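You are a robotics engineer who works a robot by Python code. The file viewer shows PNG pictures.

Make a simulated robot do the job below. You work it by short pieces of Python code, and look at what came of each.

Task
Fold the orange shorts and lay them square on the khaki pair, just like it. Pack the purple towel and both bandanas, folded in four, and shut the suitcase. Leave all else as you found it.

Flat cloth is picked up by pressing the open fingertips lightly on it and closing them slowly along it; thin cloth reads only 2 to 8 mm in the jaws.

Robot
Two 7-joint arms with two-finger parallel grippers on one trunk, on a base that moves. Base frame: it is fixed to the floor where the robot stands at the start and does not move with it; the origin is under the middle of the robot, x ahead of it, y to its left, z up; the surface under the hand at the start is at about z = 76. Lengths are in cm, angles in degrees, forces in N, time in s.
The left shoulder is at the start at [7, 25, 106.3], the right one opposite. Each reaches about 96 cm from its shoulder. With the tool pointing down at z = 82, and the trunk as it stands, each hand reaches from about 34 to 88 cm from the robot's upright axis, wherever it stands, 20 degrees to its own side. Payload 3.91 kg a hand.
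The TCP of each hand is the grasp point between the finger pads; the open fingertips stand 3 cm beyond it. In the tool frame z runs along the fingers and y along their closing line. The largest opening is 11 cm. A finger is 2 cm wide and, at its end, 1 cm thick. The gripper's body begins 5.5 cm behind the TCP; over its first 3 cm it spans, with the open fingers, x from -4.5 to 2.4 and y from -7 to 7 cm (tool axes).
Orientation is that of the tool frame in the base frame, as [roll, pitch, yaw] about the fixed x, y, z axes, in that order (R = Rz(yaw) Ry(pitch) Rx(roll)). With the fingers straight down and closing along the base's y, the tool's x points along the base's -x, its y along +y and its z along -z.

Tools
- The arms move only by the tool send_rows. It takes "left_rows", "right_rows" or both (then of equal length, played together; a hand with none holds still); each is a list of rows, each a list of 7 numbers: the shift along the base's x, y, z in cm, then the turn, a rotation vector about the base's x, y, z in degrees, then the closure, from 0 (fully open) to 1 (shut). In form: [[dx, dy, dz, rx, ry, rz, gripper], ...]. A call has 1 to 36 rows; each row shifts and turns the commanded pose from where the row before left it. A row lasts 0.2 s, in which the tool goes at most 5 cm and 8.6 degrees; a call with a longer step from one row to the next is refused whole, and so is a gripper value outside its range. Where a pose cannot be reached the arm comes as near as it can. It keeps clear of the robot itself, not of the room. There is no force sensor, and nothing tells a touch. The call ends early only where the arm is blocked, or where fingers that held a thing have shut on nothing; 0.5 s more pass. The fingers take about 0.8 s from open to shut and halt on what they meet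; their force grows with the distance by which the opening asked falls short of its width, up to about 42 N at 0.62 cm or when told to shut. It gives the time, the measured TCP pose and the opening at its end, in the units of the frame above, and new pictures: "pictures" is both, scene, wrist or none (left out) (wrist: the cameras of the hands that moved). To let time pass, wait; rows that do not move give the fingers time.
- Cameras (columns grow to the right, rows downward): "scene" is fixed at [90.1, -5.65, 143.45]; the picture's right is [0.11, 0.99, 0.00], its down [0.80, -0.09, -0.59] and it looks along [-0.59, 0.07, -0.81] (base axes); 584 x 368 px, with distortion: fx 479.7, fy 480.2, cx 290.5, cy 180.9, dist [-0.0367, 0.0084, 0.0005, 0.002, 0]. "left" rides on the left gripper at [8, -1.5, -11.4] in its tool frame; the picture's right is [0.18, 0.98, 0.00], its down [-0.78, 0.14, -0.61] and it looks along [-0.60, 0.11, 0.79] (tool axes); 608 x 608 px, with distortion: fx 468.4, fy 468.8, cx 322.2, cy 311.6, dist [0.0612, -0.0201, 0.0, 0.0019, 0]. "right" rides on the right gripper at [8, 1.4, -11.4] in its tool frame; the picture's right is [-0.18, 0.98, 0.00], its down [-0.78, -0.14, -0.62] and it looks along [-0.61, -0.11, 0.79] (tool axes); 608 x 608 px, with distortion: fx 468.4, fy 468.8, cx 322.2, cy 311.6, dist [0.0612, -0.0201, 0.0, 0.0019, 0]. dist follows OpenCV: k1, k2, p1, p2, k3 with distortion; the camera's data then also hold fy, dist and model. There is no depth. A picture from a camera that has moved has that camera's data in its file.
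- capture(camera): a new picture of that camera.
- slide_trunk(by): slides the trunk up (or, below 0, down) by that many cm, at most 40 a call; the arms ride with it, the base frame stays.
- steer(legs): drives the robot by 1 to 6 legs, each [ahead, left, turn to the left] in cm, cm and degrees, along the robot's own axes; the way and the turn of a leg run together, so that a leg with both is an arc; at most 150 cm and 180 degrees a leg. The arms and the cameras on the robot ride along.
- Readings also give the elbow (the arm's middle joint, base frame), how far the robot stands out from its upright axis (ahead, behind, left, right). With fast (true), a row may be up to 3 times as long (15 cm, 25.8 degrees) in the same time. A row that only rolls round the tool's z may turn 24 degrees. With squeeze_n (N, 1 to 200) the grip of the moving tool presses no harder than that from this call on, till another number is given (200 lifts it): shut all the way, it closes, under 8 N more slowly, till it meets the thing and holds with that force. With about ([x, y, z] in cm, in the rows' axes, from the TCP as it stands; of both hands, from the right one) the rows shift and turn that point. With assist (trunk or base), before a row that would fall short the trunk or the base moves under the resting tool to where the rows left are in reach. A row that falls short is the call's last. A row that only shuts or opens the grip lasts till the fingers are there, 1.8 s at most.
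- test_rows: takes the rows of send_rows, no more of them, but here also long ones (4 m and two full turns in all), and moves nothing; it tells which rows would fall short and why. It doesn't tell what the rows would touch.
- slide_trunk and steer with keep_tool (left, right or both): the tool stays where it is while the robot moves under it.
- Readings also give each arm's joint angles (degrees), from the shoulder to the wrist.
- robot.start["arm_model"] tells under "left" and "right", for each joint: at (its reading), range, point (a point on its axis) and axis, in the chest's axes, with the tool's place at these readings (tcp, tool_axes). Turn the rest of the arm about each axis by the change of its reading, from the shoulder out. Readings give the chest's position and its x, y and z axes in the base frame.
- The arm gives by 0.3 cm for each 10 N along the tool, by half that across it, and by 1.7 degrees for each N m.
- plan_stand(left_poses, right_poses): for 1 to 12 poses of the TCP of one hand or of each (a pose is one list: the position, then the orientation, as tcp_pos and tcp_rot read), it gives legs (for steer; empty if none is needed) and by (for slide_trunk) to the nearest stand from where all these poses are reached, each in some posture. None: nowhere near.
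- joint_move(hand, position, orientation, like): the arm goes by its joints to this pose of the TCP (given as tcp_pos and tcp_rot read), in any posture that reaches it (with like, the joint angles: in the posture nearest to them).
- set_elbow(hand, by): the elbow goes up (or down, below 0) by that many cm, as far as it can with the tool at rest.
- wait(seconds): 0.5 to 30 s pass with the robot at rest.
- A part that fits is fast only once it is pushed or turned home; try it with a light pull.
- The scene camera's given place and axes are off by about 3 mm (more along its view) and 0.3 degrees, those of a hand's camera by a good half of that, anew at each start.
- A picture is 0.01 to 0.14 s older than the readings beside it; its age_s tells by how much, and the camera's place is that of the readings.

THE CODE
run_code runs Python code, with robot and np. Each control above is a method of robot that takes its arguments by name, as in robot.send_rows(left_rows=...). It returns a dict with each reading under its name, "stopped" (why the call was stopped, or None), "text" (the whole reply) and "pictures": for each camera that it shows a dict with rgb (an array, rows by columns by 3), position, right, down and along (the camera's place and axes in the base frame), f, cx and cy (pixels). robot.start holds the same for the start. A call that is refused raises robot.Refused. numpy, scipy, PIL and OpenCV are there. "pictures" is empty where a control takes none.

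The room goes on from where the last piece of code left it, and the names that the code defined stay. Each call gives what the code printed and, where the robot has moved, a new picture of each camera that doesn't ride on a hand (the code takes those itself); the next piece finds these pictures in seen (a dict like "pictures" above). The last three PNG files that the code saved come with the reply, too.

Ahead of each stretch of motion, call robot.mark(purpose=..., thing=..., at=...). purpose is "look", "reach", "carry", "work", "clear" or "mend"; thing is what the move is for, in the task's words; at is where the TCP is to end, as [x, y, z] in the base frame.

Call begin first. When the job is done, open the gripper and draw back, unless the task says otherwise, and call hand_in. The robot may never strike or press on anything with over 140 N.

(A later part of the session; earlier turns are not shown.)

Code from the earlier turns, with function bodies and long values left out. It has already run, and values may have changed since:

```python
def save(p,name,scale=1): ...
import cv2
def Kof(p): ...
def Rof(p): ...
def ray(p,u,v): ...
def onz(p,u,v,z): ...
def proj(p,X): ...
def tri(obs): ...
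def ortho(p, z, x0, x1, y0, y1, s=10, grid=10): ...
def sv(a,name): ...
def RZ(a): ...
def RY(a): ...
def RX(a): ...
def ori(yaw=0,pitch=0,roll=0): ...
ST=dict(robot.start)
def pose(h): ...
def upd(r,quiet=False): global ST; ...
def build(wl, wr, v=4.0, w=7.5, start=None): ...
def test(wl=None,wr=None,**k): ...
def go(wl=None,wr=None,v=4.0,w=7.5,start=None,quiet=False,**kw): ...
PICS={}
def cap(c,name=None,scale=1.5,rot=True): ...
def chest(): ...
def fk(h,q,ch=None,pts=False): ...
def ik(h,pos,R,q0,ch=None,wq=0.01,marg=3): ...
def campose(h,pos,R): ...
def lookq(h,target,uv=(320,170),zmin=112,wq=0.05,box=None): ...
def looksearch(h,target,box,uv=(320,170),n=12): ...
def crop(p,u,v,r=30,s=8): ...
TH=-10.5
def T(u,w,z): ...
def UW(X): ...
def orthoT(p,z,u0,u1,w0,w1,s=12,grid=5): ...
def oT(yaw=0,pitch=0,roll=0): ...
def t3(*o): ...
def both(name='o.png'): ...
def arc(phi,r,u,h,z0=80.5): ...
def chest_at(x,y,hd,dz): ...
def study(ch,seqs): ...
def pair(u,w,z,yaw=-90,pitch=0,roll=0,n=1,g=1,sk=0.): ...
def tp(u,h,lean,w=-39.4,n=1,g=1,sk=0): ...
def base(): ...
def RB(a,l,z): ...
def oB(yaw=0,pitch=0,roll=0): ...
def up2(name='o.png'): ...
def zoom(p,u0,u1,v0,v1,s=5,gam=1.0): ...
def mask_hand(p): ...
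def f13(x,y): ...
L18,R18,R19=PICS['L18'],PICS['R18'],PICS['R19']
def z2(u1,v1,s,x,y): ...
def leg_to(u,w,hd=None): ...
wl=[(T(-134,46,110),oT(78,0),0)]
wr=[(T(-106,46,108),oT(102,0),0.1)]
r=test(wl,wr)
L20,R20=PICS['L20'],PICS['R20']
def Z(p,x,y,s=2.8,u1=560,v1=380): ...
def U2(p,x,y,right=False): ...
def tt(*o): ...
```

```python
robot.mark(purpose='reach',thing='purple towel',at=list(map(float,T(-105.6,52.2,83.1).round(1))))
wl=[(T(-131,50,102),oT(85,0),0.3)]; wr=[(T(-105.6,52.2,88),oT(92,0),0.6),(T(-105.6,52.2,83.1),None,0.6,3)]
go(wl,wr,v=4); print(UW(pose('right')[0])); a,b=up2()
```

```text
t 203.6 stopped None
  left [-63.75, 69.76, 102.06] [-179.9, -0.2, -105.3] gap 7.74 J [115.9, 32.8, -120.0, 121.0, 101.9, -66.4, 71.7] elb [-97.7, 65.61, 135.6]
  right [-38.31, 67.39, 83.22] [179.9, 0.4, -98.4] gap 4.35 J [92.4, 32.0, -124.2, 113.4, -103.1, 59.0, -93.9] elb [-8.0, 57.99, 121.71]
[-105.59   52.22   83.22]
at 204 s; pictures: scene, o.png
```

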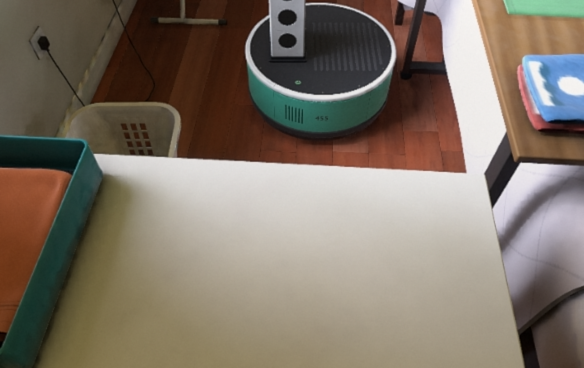

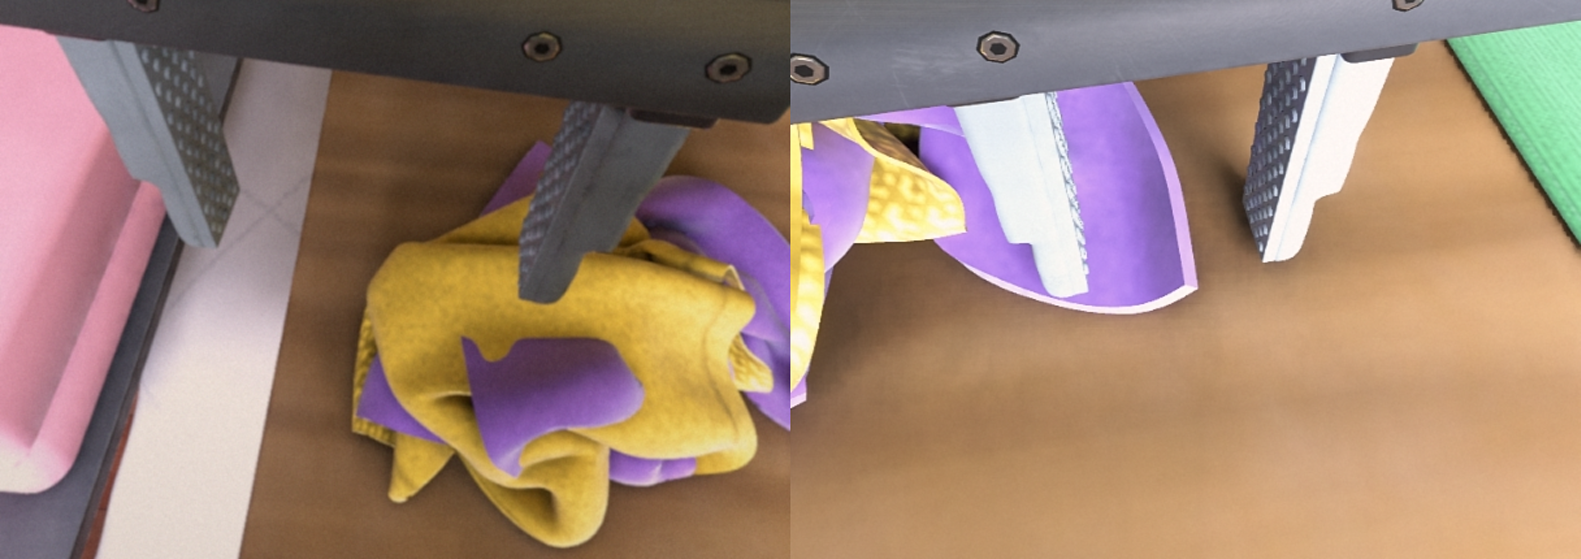

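```python
robot.mark(purpose='work',thing='purple towel',at=list(map(float,T(-105.6,52.2,83.1).round(1))))
go(None,[(None,None,1,6),(None,None,1,1)]); print(UW(pose('right')[0])); a,b=up2()
```

```text
t 210.9 stopped None
  left [-63.74, 69.77, 102.05] [-179.9, -0.2, -105.3] gap 7.74 J [115.9, 32.8, -120.0, 121.0, 101.9, -66.4, 71.6] elb [-97.7, 65.61, 135.6]
  right [-38.38, 67.45, 83.21] [180.0, 0.4, -98.4] gap 0.6 J [92.4, 31.9, -124.1, 113.3, -103.0, 59.1, -94.0] elb [-8.1, 58.1, 121.7]
[-105.67   52.27   83.21]
at 211 s; pictures: scene, o.png
```

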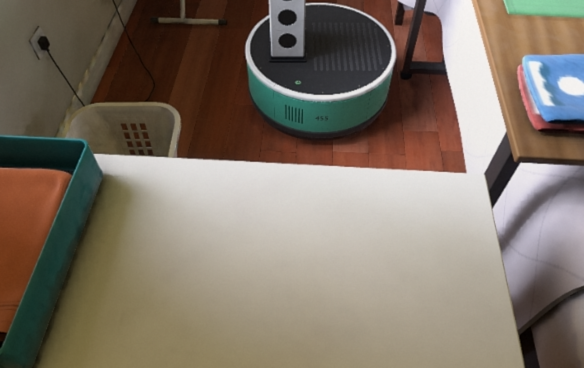

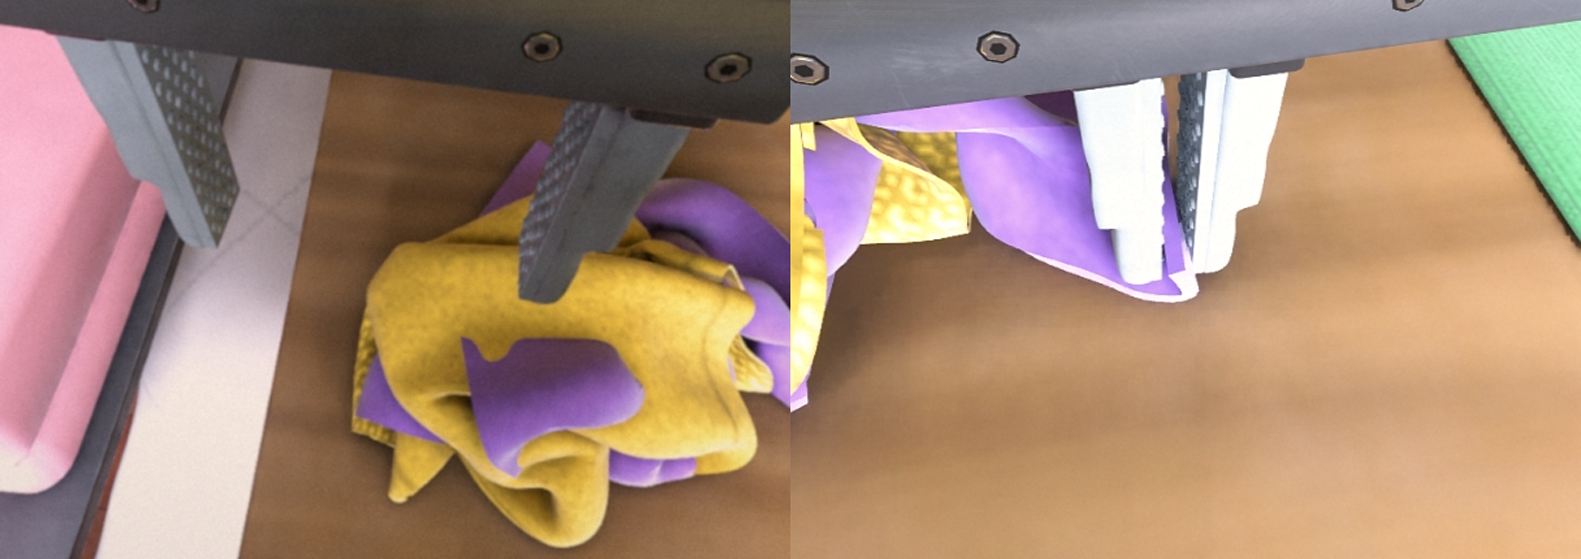

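```python
robot.mark(purpose='carry',thing='purple towel',at=list(map(float,T(-92,50,110).round(1))))
go(None,[(T(-103,52,86),None,1,2),(T(-97,51.5,91),None,1,4)]); a,b=up2()
```

```text
t 212.6 stopped None
  left [-63.7, 69.75, 102.02] [180.0, -0.2, -105.3] gap 7.74 J [115.9, 32.7, -120.0, 121.0, 101.9, -66.4, 71.6] elb [-97.7, 65.61, 135.6]
  right [-29.92, 64.99, 90.9] [179.9, 0.2, -98.3] gap 0.27 J [103.3, 47.6, -125.7, 123.0, -97.1, 63.4, -104.3] elb [-0.29, 49.89, 126.82]
at 213 s; pictures: scene, o.png
```

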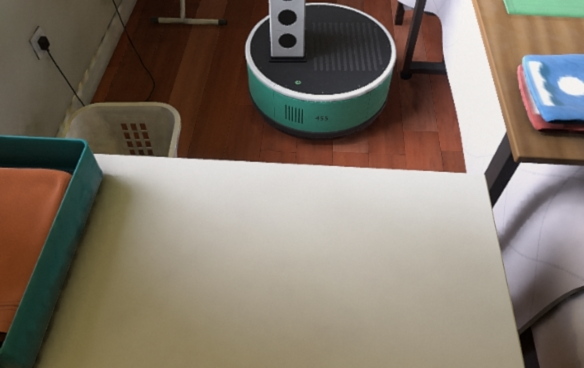

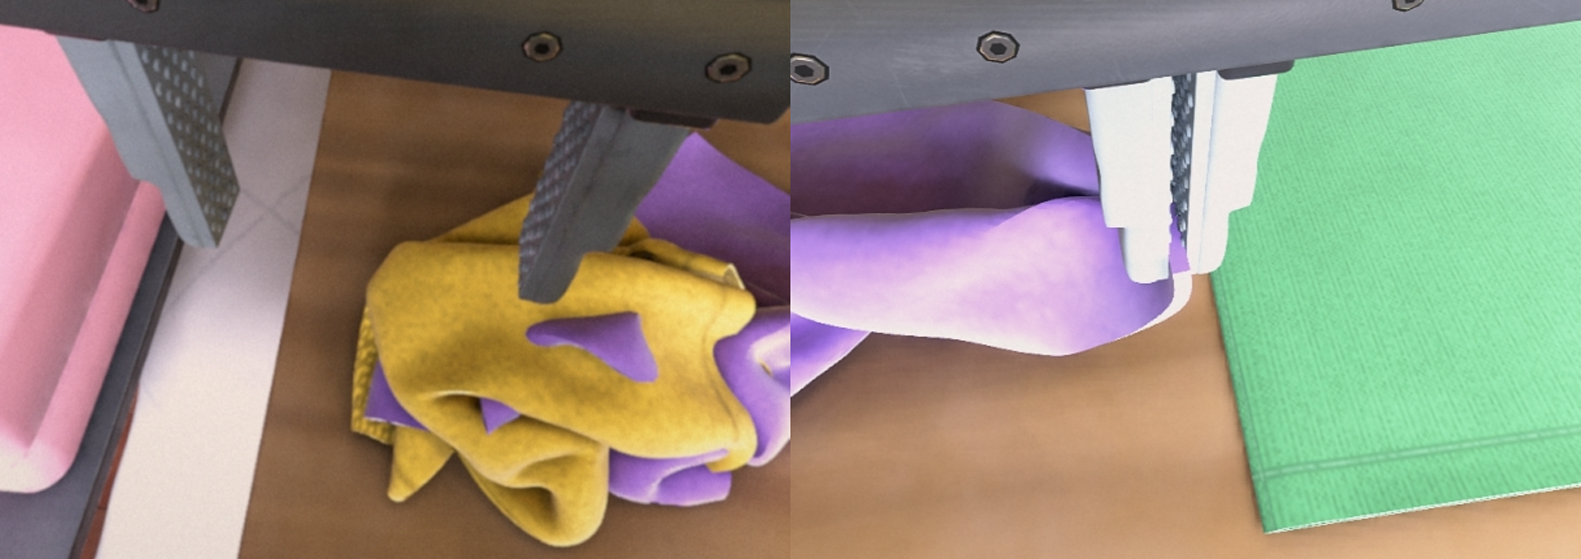

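```python
wr=[(T(-101,51,104),oT(92,-5),1),(T(-103,52,124),oT(92,-30),1),(T(-103,54,140),oT(92,-55),1)]
wl=[(T(-135,46,104),oT(65,-8),0.2),(T(-141,42,106),oT(40,-25),0.1),(T(-143,42,108),oT(20,-40),0)]
r=test(wl,wr)
if 'short' not in r['text']:
    go(wl,wr,v=3.8); a,b=up2()
```

```text
15 rows: every row is in reach
t 216.4 stopped None
  left [-77.05, 64.28, 107.97] [179.7, 40.3, -171.1] gap 11.01 J [121.4, 84.5, -120.2, 138.6, 109.3, -51.2, -26.9] elb [-120.19, 41.89, 123.51]
  right [-35.59, 68.79, 140.06] [179.8, 54.7, -98.7] gap 0.24 J [147.0, 44.0, -99.9, 122.3, -93.4, 83.2, -100.5] elb [-3.69, 39.32, 146.5]
at 217 s; pictures: scene, o.png
```

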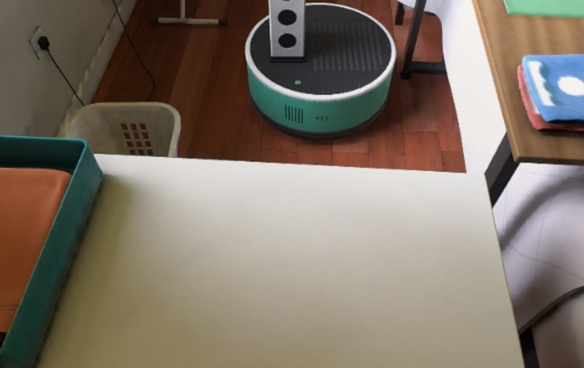

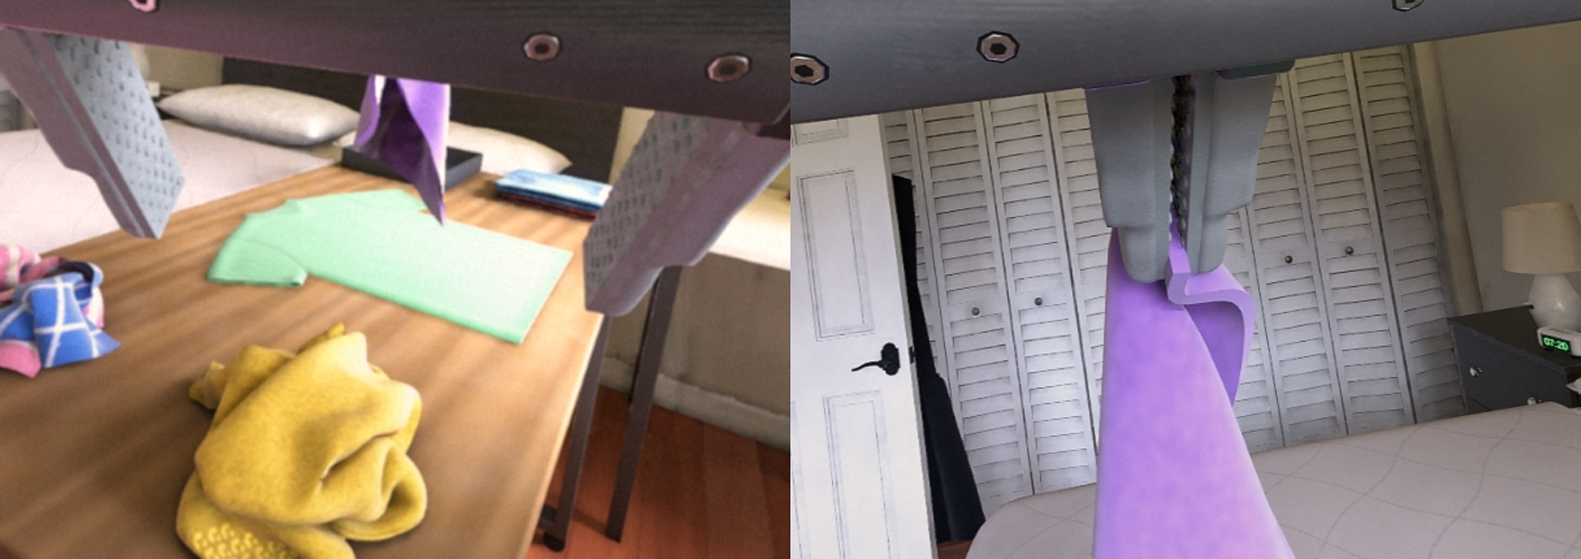

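```python
def closest_to_vertical(o,X0):
    p,u,v=o; d=ray(p,u,v); c=np.array(p['position']); t=((X0-c)[:2]@d[:2])/(d[:2]@d[:2]); return c+t*d
tipR=pose('right')[0]+3*pose('right')[1].as_matrix()[:,2]
print('tips',UW(tipR),'lowest',UW(closest_to_vertical(U2(a,441,223),tipR)),'other',UW(closest_to_vertical(U2(a,356,143),tipR)))
wl=[(T(-134,60,102),oT(55,-20),0.2),(T(-124,73,95),oT(88,-14),0.4)]
r=test(wl,None)
if 'short' not in r['text']:
    robot.mark(purpose='reach',thing='bandanas',at=list(map(float,T(-120,78,83).round(1))))
    go(wl,None,v=4.5,w=8.3); a=cap('left'); PICS['L21']=a
    sv(zoom(a,100,540,20,380,3.2,1.1),'o.png'); sv(zoom(PICS['R4'],0,200,190,400,5)[::-1,::-1].copy(),'o2.png')
```

```text
tips [-103.26   56.54  138.33] lowest [-102.39   53.94   93.7 ] other [-106.09   61.96  100.39]
11 rows: every row is in reach
t 221.3 stopped None
  left [-52.25, 91.09, 94.97] [-179.8, 13.7, -102.2] gap 6.6 J [103.0, 12.1, -122.5, 79.8, 96.3, -56.3, 60.8] elb [-83.49, 71.1, 129.29]
  right [-35.31, 68.71, 139.89] [179.6, 54.9, -98.8] gap 0.24 J [147.2, 44.1, -99.8, 122.9, -93.5, 83.3, -100.1] elb [-3.59, 39.1, 146.6]
at 221 s; pictures: scene, o.png, o2.png
```

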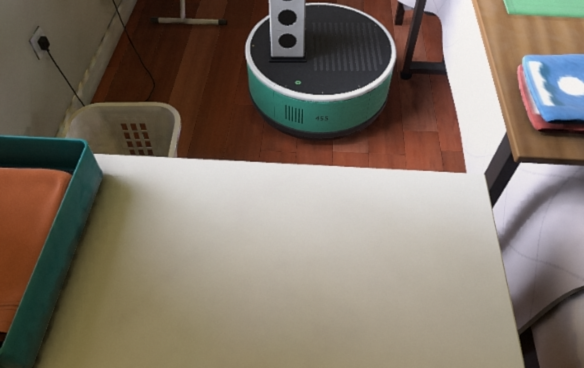

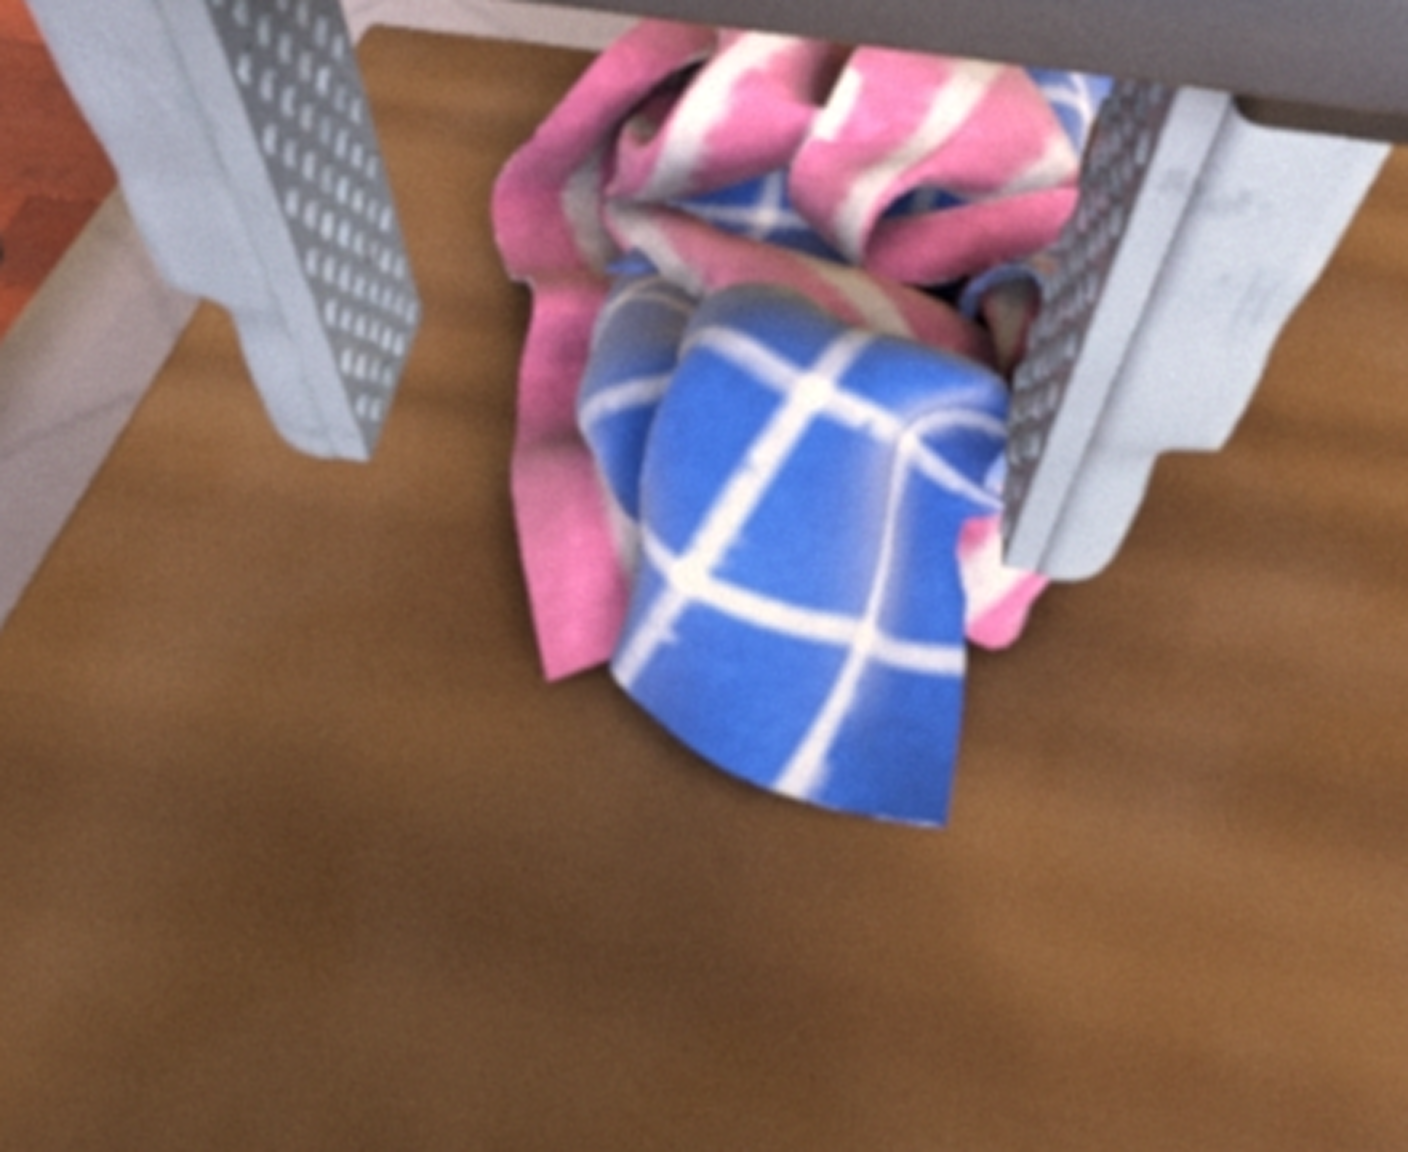

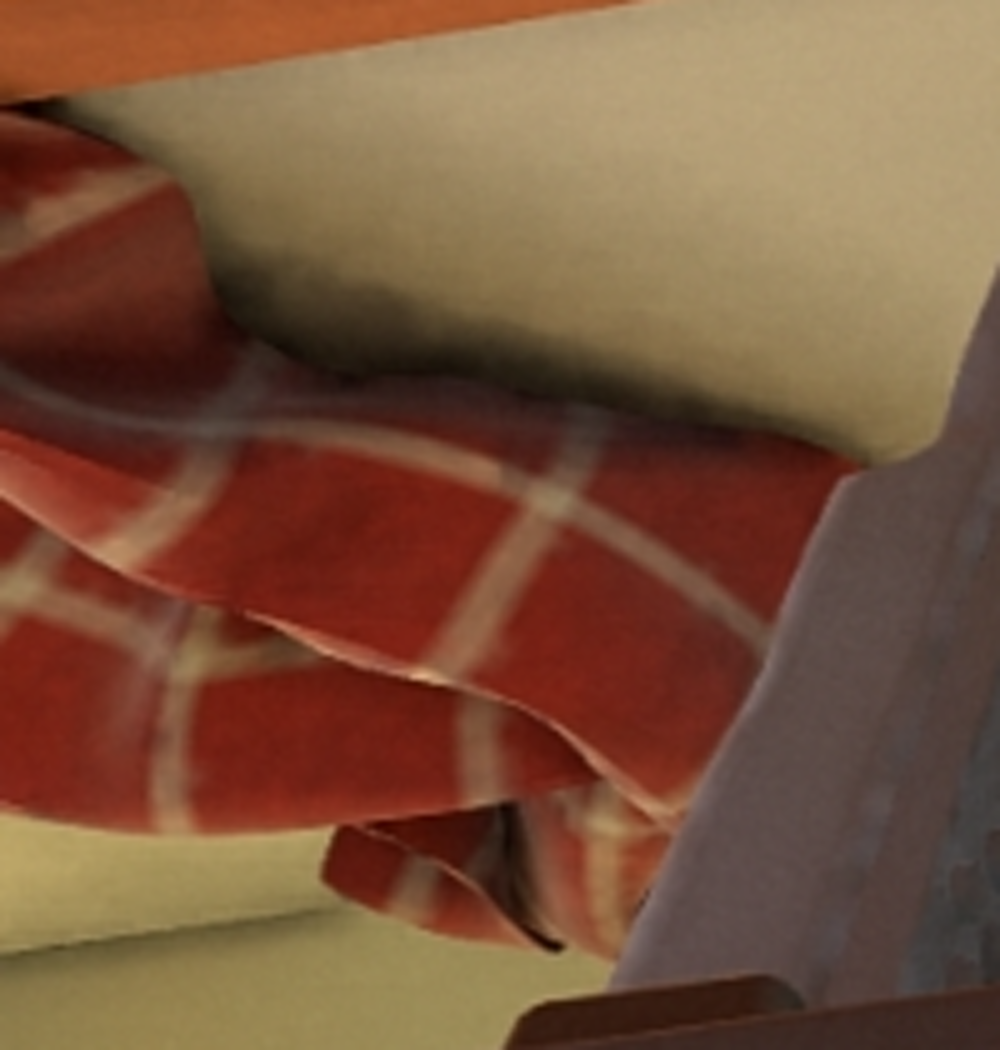

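```python
L21=PICS['L21']
print('blue corner',tt(Z(L21,945,826,3.2,540),Z(R18,881,405,3)),UW(onz(*Z(L21,945,826,3.2,540),80.1)),'edge',UW(onz(*Z(L21,965,660,3.2,540),80.5)),UW(onz(*Z(L21,785,792,3.2,540),80.8)))
print('pink corner',tt(Z(L21,548,680,3.2,540),Z(R18,711,389,3)))
c=UW(onz(*Z(L21,945,826,3.2,540),80.1))
g=T(c[0]-1.3,c[1]+1.6,82.7)
robot.mark(purpose='reach',thing='blue bandana',at=list(map(float,g.round(1))))
go([(g+[0,0,4],oT(88,0),0.6),(g,None,0.6,3)],None); print(UW(pose('left')[0]),UW(g))
a=cap('left'); sv(zoom(a,100,540,20,380,2.2,1.1),'o.png')
```

```text
blue corner (array([-118.31,   78.12,   77.99]), [0.66, 0.66]) [-119.26   76.95   80.1 ] edge [-118.97   80.05   80.5 ] [-122.04   76.67   80.8 ]
pink corner (array([-125.68,   76.55,   82.27]), [0.67, 0.67])
t 223.2 stopped None
  left [-48.35, 96.12, 83.3] [179.4, 0.4, -102.9] gap 4.44 J [83.0, -4.5, -118.2, 36.5, 107.9, -68.0, 33.5] elb [-71.87, 70.3, 115.7]
  right [-35.39, 68.52, 139.97] [179.6, 55.0, -98.8] gap 0.24 J [147.1, 44.1, -99.8, 122.9, -93.6, 83.3, -100.1] elb [-3.7, 39.18, 146.6]
[-120.7    78.64   83.3 ] [-120.56   78.55   82.7 ]
at 223 s; pictures: scene, o.png
```

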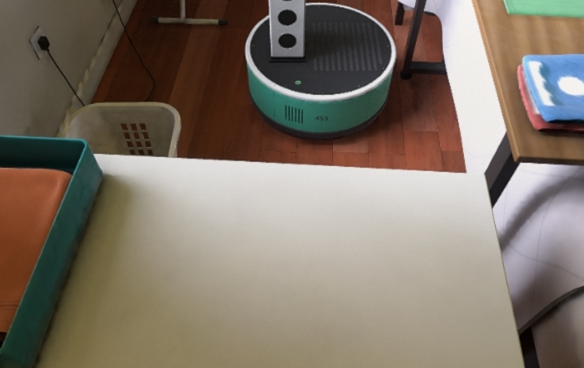

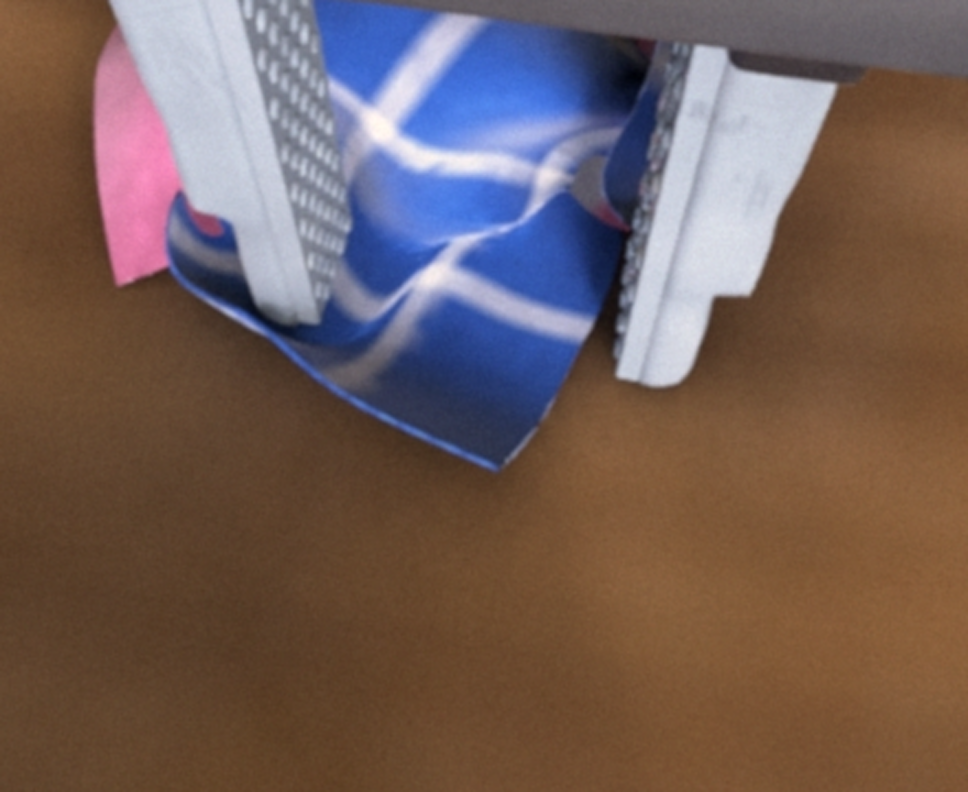

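```python
p0=pose('left')[0]
robot.mark(purpose='work',thing='blue bandana',at=list(map(float,p0.round(1))))
go([(p0+[0,0,0.3],None,0.66,1),(None,None,1,5),(None,None,1,1)],None)
robot.mark(purpose='carry',thing='blue bandana',at=list(map(float,T(-126,68,112).round(1))))
if ST['left_finger_gap']>0.03:
    go([(T(-121,76,90),oT(88,-3),1,3),(T(-122,74,100),oT(88,-8),1,3)],None)
a=cap('left'); sv(zoom(a,0,608,0,400,2,1.1),'o.png')
```

```text
t 230.0 stopped None
  left [-48.39, 96.12, 83.33] [179.9, 0.3, -102.4] gap 0.66 J [83.1, -4.1, -117.9, 37.1, 108.0, -67.9, 33.9] elb [-72.2, 70.4, 115.7]
  right [-35.34, 68.63, 139.97] [179.6, 54.9, -98.8] gap 0.24 J [147.1, 44.1, -99.8, 122.8, -93.5, 83.3, -100.2] elb [-3.6, 39.1, 146.5]
t 231.7 stopped None
  left [-50.47, 91.71, 99.72] [-180.0, 7.9, -102.7] gap 0.24 J [103.9, 9.5, -117.8, 72.5, 105.0, -65.9, 52.6] elb [-81.7, 70.99, 130.21]
  right [-35.37, 68.66, 139.97] [179.7, 54.9, -98.7] gap 0.24 J [147.1, 44.1, -99.8, 122.9, -93.6, 83.3, -100.1] elb [-3.61, 39.11, 146.59]
at 232 s; pictures: scene, o.png
```

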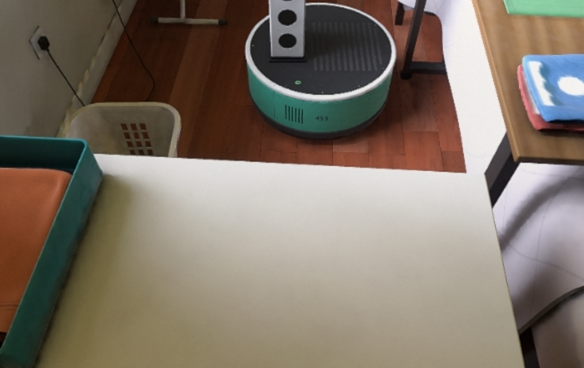

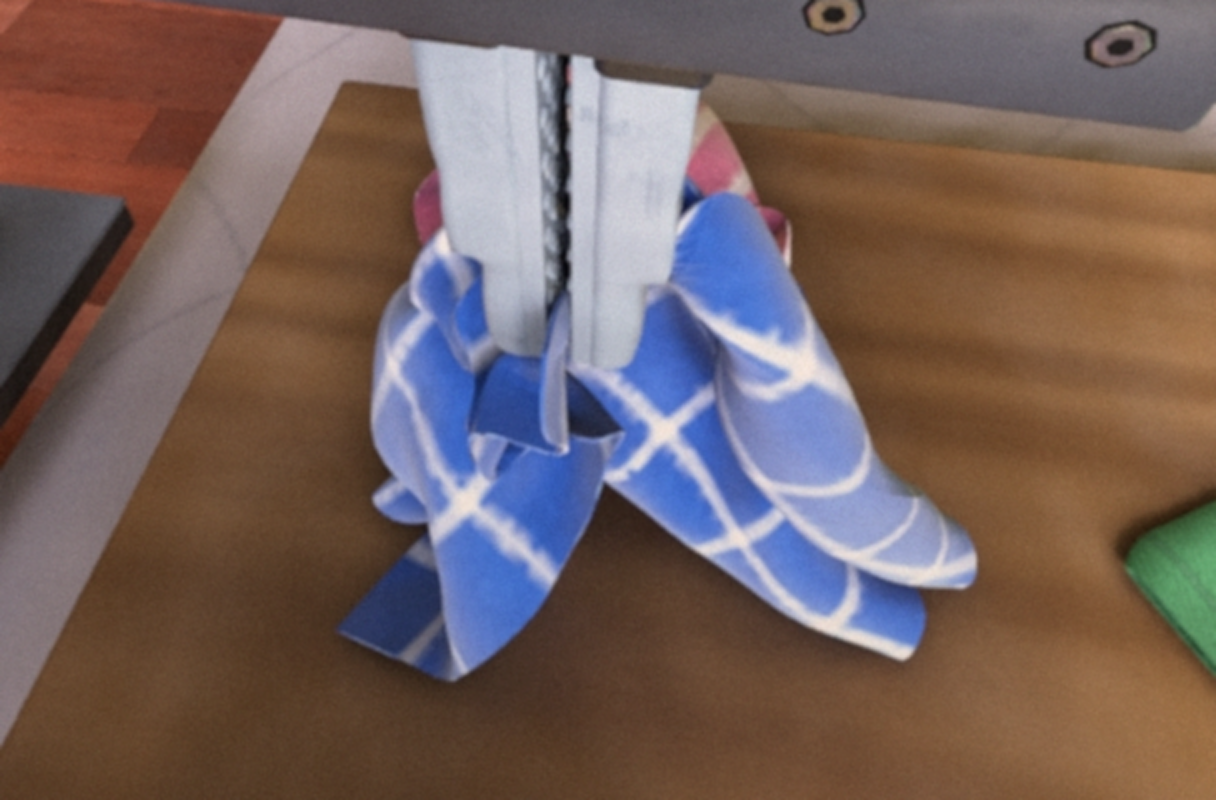

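```python
wl=[(T(-124,72,114),oT(88,-15),1),(T(-130,66,130),oT(90,-35),1),(T(-134,56,136),oT(92,-45),1)]
r=test(wl,None)
if 'short' not in r['text']:
    go(wl[:2],None,v=4); a=cap('left'); sv(zoom(a,0,608,0,400,1.5,1.1),'o2.png')
    go(wl[2:],None,v=4); a,b=up2()
```

```text
13 rows: every row is in reach
t 235.5 stopped None
  left [-59.75, 85.48, 129.96] [-179.9, 34.9, -100.6] gap 0.24 J [135.9, 28.6, -112.7, 99.9, 97.7, -69.3, 64.9] elb [-95.91, 59.39, 146.7]
  right [-35.37, 68.77, 139.94] [179.6, 54.8, -98.8] gap 0.24 J [147.1, 44.1, -99.8, 122.6, -93.5, 83.3, -100.3] elb [-3.63, 39.21, 146.5]
t 237.8 stopped None
  left [-65.63, 76.1, 136.05] [-180.0, 44.9, -98.2] gap 0.24 J [148.8, 39.2, -110.9, 116.8, 94.5, -73.7, 74.1] elb [-103.1, 51.89, 148.6]
  right [-35.47, 68.67, 140.0] [179.7, 54.9, -98.7] gap 0.24 J [147.1, 44.1, -99.8, 122.7, -93.6, 83.3, -100.2] elb [-3.63, 39.21, 146.5]
at 238 s; pictures: scene, o2.png, o.png
```

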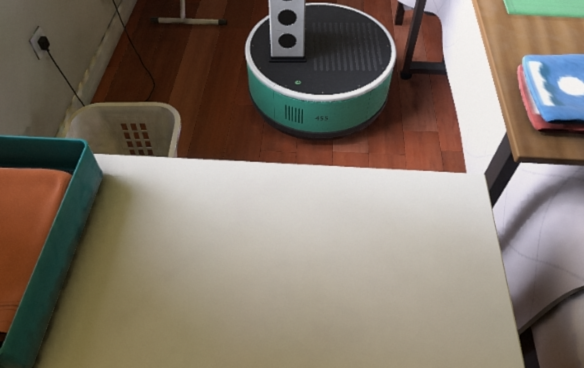

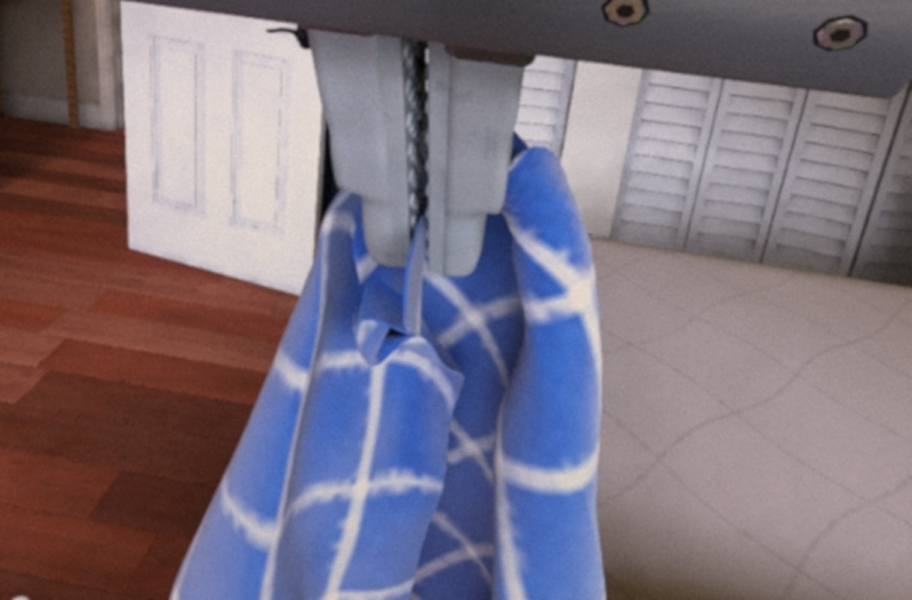

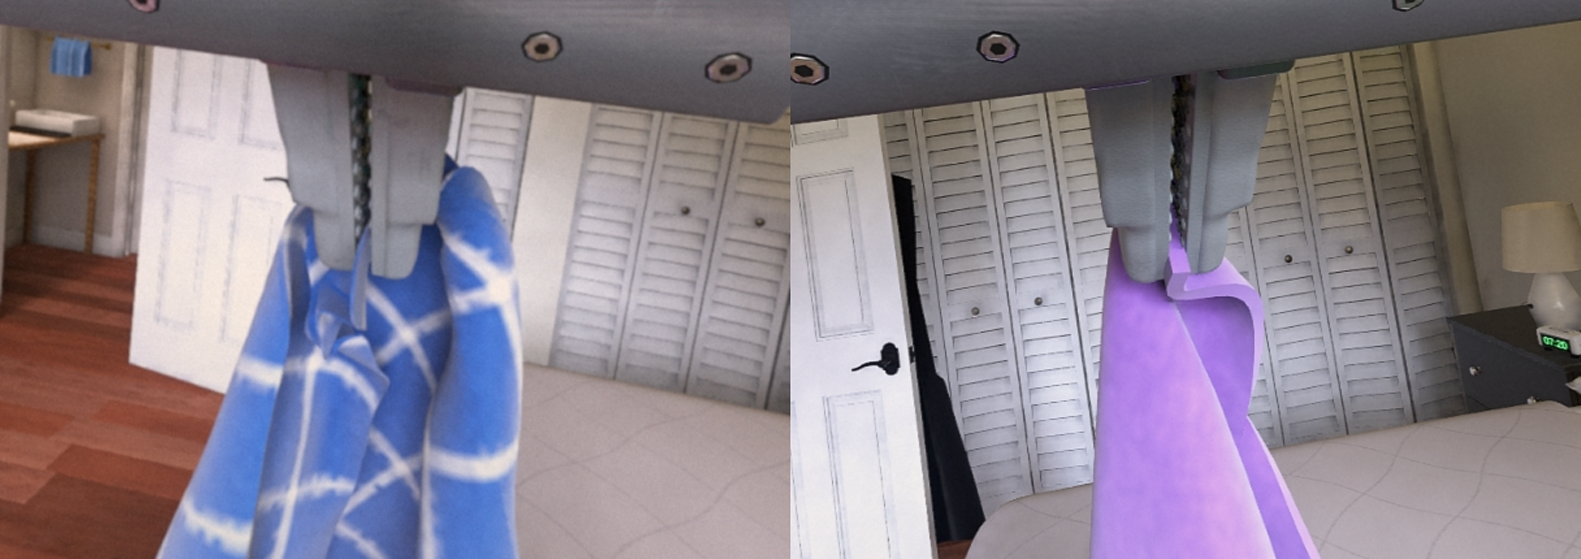

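```python
robot.mark(purpose='carry',thing='purple towel and blue bandana',at=list(map(float,T(0,-10,135).round(1))))
b0,h0=base(); d=RZ(-TH).apply(T(-55,-2,0)-b0)
r=upd(robot.steer(legs=[[0,0,TH-h0],[float(d[0]),float(d[1]),0]])); print(r['robot x, y, heading'],UW(base()[0]))
print(UW(pose('left')[0]),UW(pose('right')[0]))
```

```text
t 246.1 stopped None
  left [58.01, 9.69, 136.15] [180.0, 45.0, 168.8] gap 0.24 J [148.9, 39.2, -110.9, 116.8, 94.5, -73.8, 74.1] elb [36.01, 48.4, 148.58]
  right [48.96, -20.04, 140.03] [179.7, 54.9, 168.0] gap 0.24 J [147.1, 44.0, -99.8, 122.6, -93.5, 83.4, -100.1] elb [17.91, -50.2, 146.61]
[3.74, 4.88, -10.0] [-52.86  -1.58   0.  ]
[ -0.37  13.04 136.15] [ -3.85 -17.84 140.03]
at 246 s; pictures: scene
```

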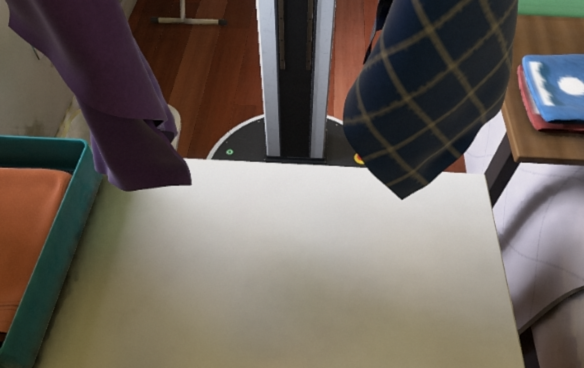

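```python
s=seen['scene']
def tips(h): p,R=pose(h); return p+3*R.as_matrix()[:,2]
print('blue lowest',UW(closest_to_vertical((s,402,199),tips('left'))),'towel lowest',UW(closest_to_vertical((s,191,184),tips('right'))),UW(closest_to_vertical((s,125,190),tips('right'))))
wl=[(T(16,19,122),oT(0,-35),1),(T(20,20,112),oT(0,-25),1),(T(13,21,102),oT(0,-18),1),(T(2,22,92),oT(0,-10),1),(T(-10,23,82),oT(0,-5),1)]
r=test(wl,None)
```

```text
blue lowest [ 2.18 14.32 97.94] towel lowest [ -3.68 -12.67  90.13] [  0.11 -20.04  93.3 ]
21 rows: every row is in reach
at 248 s; pictures: scene
```

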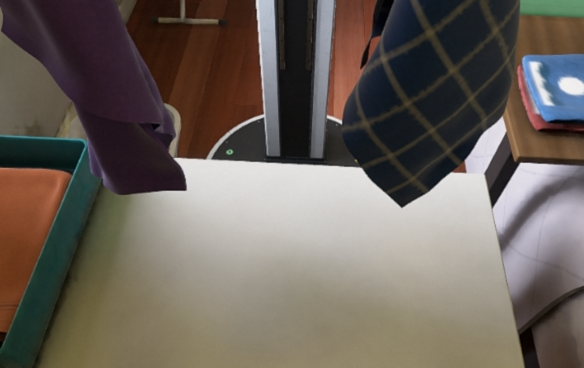

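```python
robot.mark(purpose='carry',thing='blue bandana',at=list(map(float,T(-12,22,81.5).round(1))))
wl=[(T(18,19,124),oT(0,-35),1),(T(21,20,115),oT(0,-25),1),(T(11,21,106),oT(0,-18),1),(T(-1,22,94),oT(0,-10),1),(T(-12,22,81.8),oT(0,-5),1)]
go(wl,None,v=3.8)
robot.mark(purpose='clear',thing='blue bandana',at=list(map(float,T(-12,18,105).round(1))))
go([(None,None,0.6,2),(T(-13,22,90),None,0.4,2),(T(-8,22,106),oT(-30,-10),0,4)],None); a,b=both()
```

```text
t 254.5 stopped None
  left [48.54, 20.56, 81.62] [-180.0, 4.8, 169.7] gap 0.24 J [86.5, 51.6, -124.4, 125.9, 58.6, -61.6, 83.9] elb [45.69, 53.19, 118.8]
  right [49.16, -20.04, 139.93] [179.7, 54.8, 168.0] gap 0.24 J [147.2, 44.0, -100.0, 122.7, -93.5, 83.3, -100.0] elb [17.89, -50.19, 146.7]
t 262.1 stopped None
  left [52.08, 19.88, 106.07] [179.9, 10.4, 138.9] gap 11.01 J [114.0, 60.5, -110.8, 132.2, 92.0, -74.4, 39.4] elb [40.2, 57.8, 129.4]
  right [49.14, -20.02, 139.94] [179.7, 54.8, 168.0] gap 0.24 J [147.4, 43.9, -100.2, 122.5, -93.4, 83.2, -100.1] elb [17.91, -50.1, 146.6]
at 262 s; pictures: scene, o.png
```

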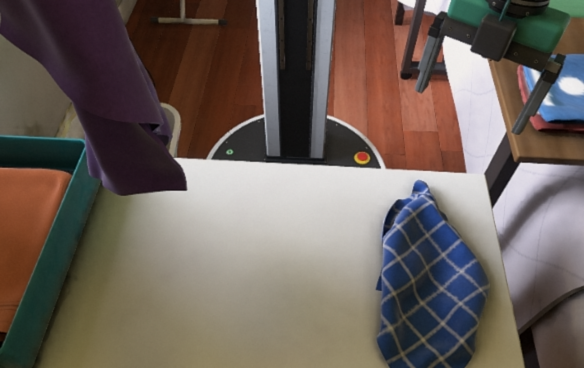

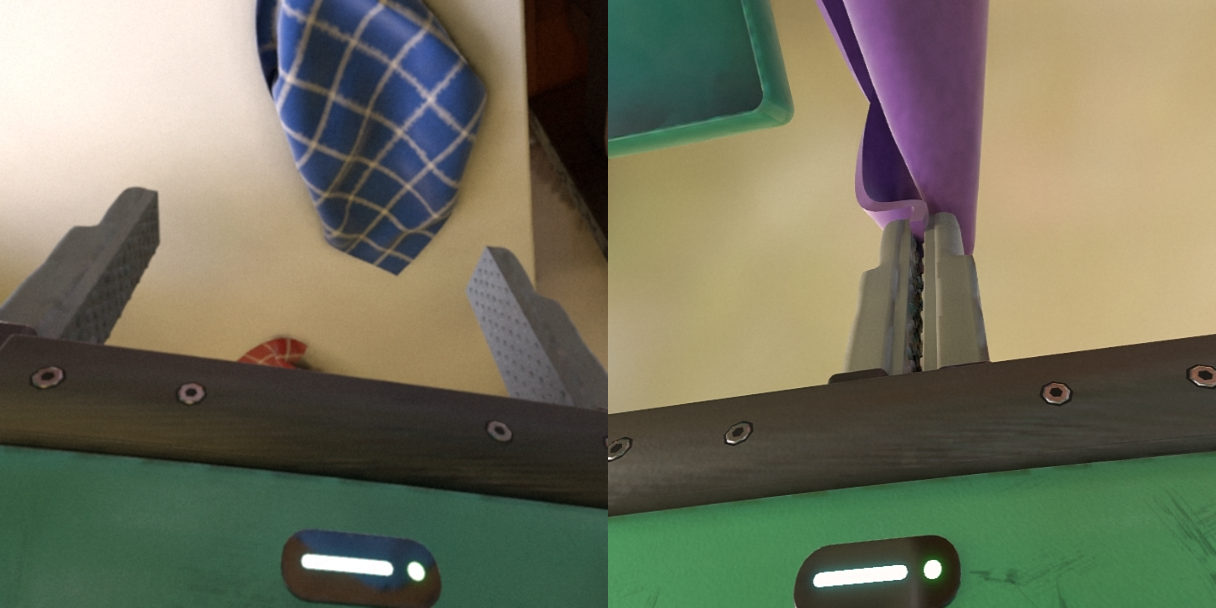

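```python
wl=[(T(-3,22,106),oT(-88,-60),0)]; wr=[(T(-2,-14,131),oT(0,-50),1)]
r=test(wl,wr)
if 'short' not in r['text']:
    robot.mark(purpose='reach',thing='purple towel',at=list(map(float,T(0,-6,103).round(1))))
    go(wl,wr,v=3,w=8.3); upd(robot.wait(seconds=1.0),True); a=cap('left'); s=cap('scene'); PICS['L22']=a; PICS['S22']=s
    sv(np.hstack([zoom(a,170,470,0,380,2.6,0.8),cv2.resize((255*(s['rgb'][0:330,60:300]/255)**0.65).astype(np.uint8),(720,988),interpolation=cv2.INTER_CUBIC)]),'o.png')
```

```text
10 rows: every row is in reach
t 265.2 stopped None
  left [57.09, 19.03, 105.89] [-179.3, 59.9, 82.2] gap 11.01 J [89.2, 73.0, -98.1, 114.1, 142.9, -49.3, -73.1] elb [34.8, 62.6, 120.91]
  right [51.47, -16.65, 131.01] [-179.6, 50.0, 169.7] gap 0.24 J [139.6, 38.9, -103.5, 126.4, -98.8, 79.7, -91.4] elb [22.99, -48.3, 145.69]
at 266 s; pictures: scene, o.png
```

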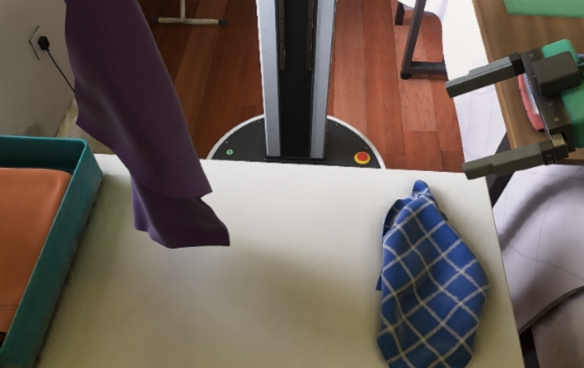

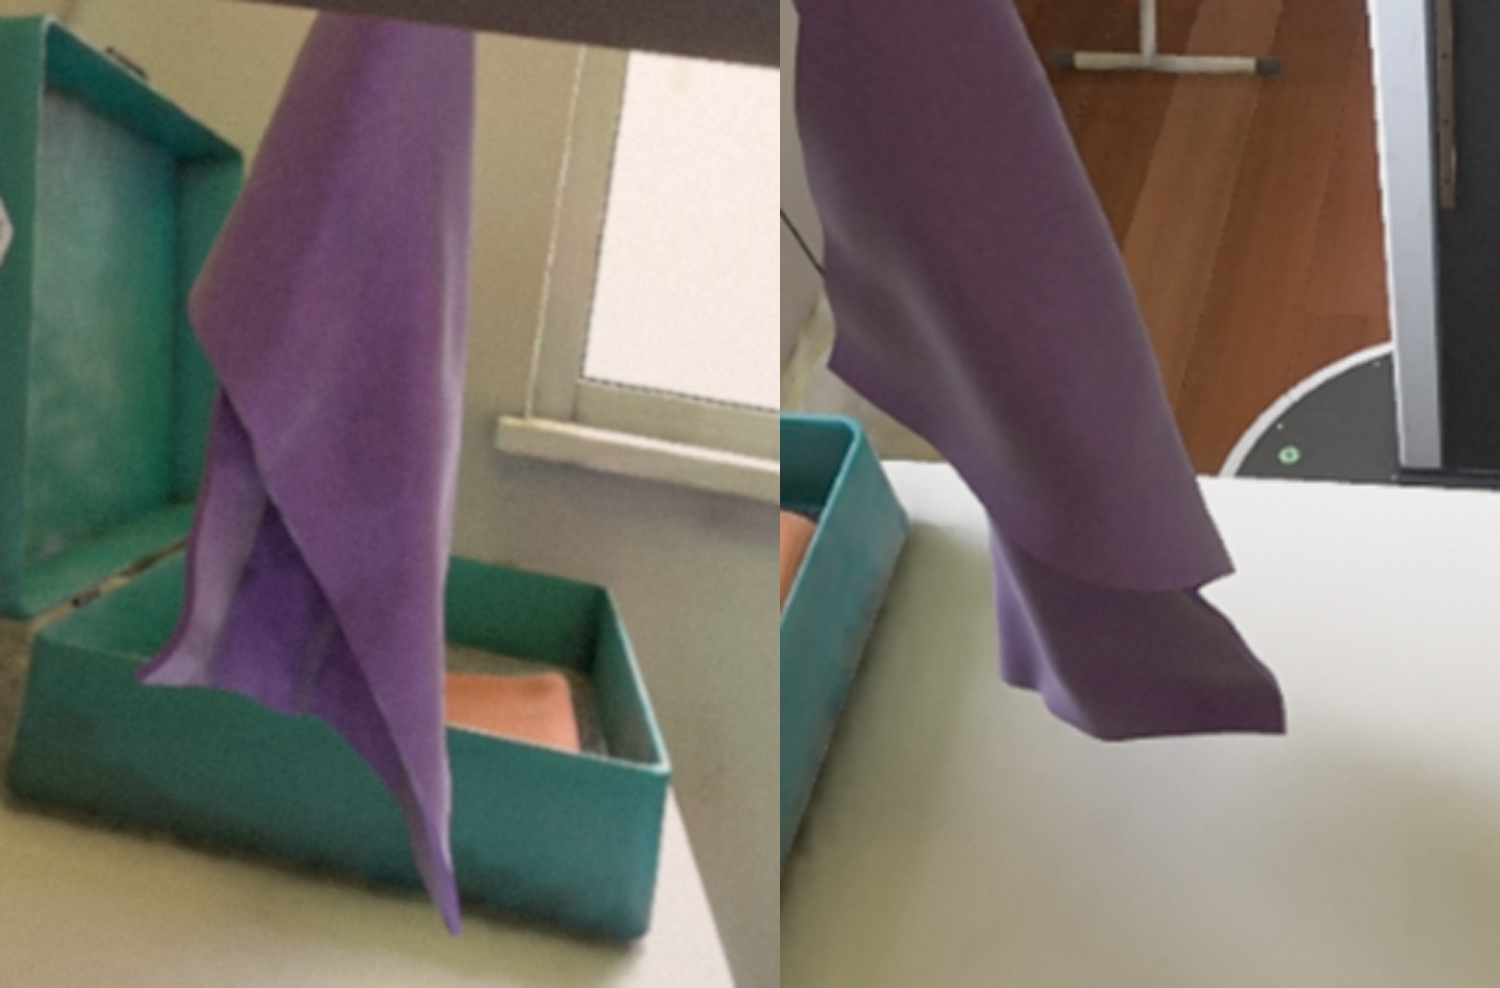

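```python
def ZS(s,x,y): return (s,60+(x-780)/3-0.33,y/2.994-0.33)
Ls={'low':(457,935),'mid':(140,682),'up':(190,310),'k':(305,714)}
Ss={'s1':(1283,733),'s2':(1234,571),'s3':(829,367),'s4':(1105,740),'s5':(1001,678)}
A=tips('right'); print('A',UW(A))
for k,(x,y) in Ls.items():
    for m,(x2,y2) in Ss.items():
        X,e=tri([Z(a,x,y,2.6,470,380),ZS(s,x2,y2)])
        if e[0]<1.2: print(k,m,UW(X),e,'dist A %.1f'%np.linalg.norm(X-A))
```

```text
A [  0.29 -14.1  129.09]
low s2 [ -5.36 -10.68  85.36] [0.64, 0.64] dist A 44.2
low s5 [ -4.12 -24.23  78.54] [0.93, 0.93] dist A 51.7
mid s1 [ 6.54 -5.81 92.29] [0.08, 0.08] dist A 38.2
mid s4 [  7.64 -12.88  90.8 ] [1.06, 1.06] dist A 39.0
up s2 [  7.27  -6.03 104.59] [0.09, 0.09] dist A 26.7
up s5 [ 10.35 -13.44 103.97] [0.97, 0.97] dist A 27.1
k s5 [  2.74 -19.51  88.37] [0.2, 0.2] dist A 41.2
at 266 s; pictures: none, as the robot has not moved
```

```python
Rg=oT(-90,-60); zt=Rg.as_matrix()[:,2]
D=T(6.5,-5.8,92.3); tg=T(5.7,-6.0,94.4)
r=test([(tg-8*zt,Rg,0.5),(tg,Rg,0.55)],None)
if 'short' not in r['text']:
    go([(tg-8*zt,Rg,0.5)],None,v=4); a=cap('left'); s=cap('scene')
    sv(np.hstack([zoom(a,150,500,0,380,2.6,0.8),cv2.resize((255*(s['rgb'][0:330,60:300]/255)**0.65).astype(np.uint8),(720,988),interpolation=cv2.INTER_CUBIC)]),'o.png')
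    print('D proj',proj(a,D),proj(s,D))
```

```text
9 rows: every row is in reach
t 270.7 stopped None
  left [61.71, -3.39, 98.46] [179.7, 59.9, 79.4] gap 5.49 J [84.2, 39.4, -101.7, 98.4, 138.3, -31.5, -67.3] elb [50.38, 45.78, 117.79]
  right [51.38, -16.69, 131.09] [-179.6, 50.0, 169.7] gap 0.24 J [139.7, 39.0, -103.5, 126.6, -98.7, 79.8, -91.3] elb [22.91, -48.3, 145.81]
D proj [[349.68 132.05]] [[227.68 244.85]]
at 271 s; pictures: scene, o.png
```

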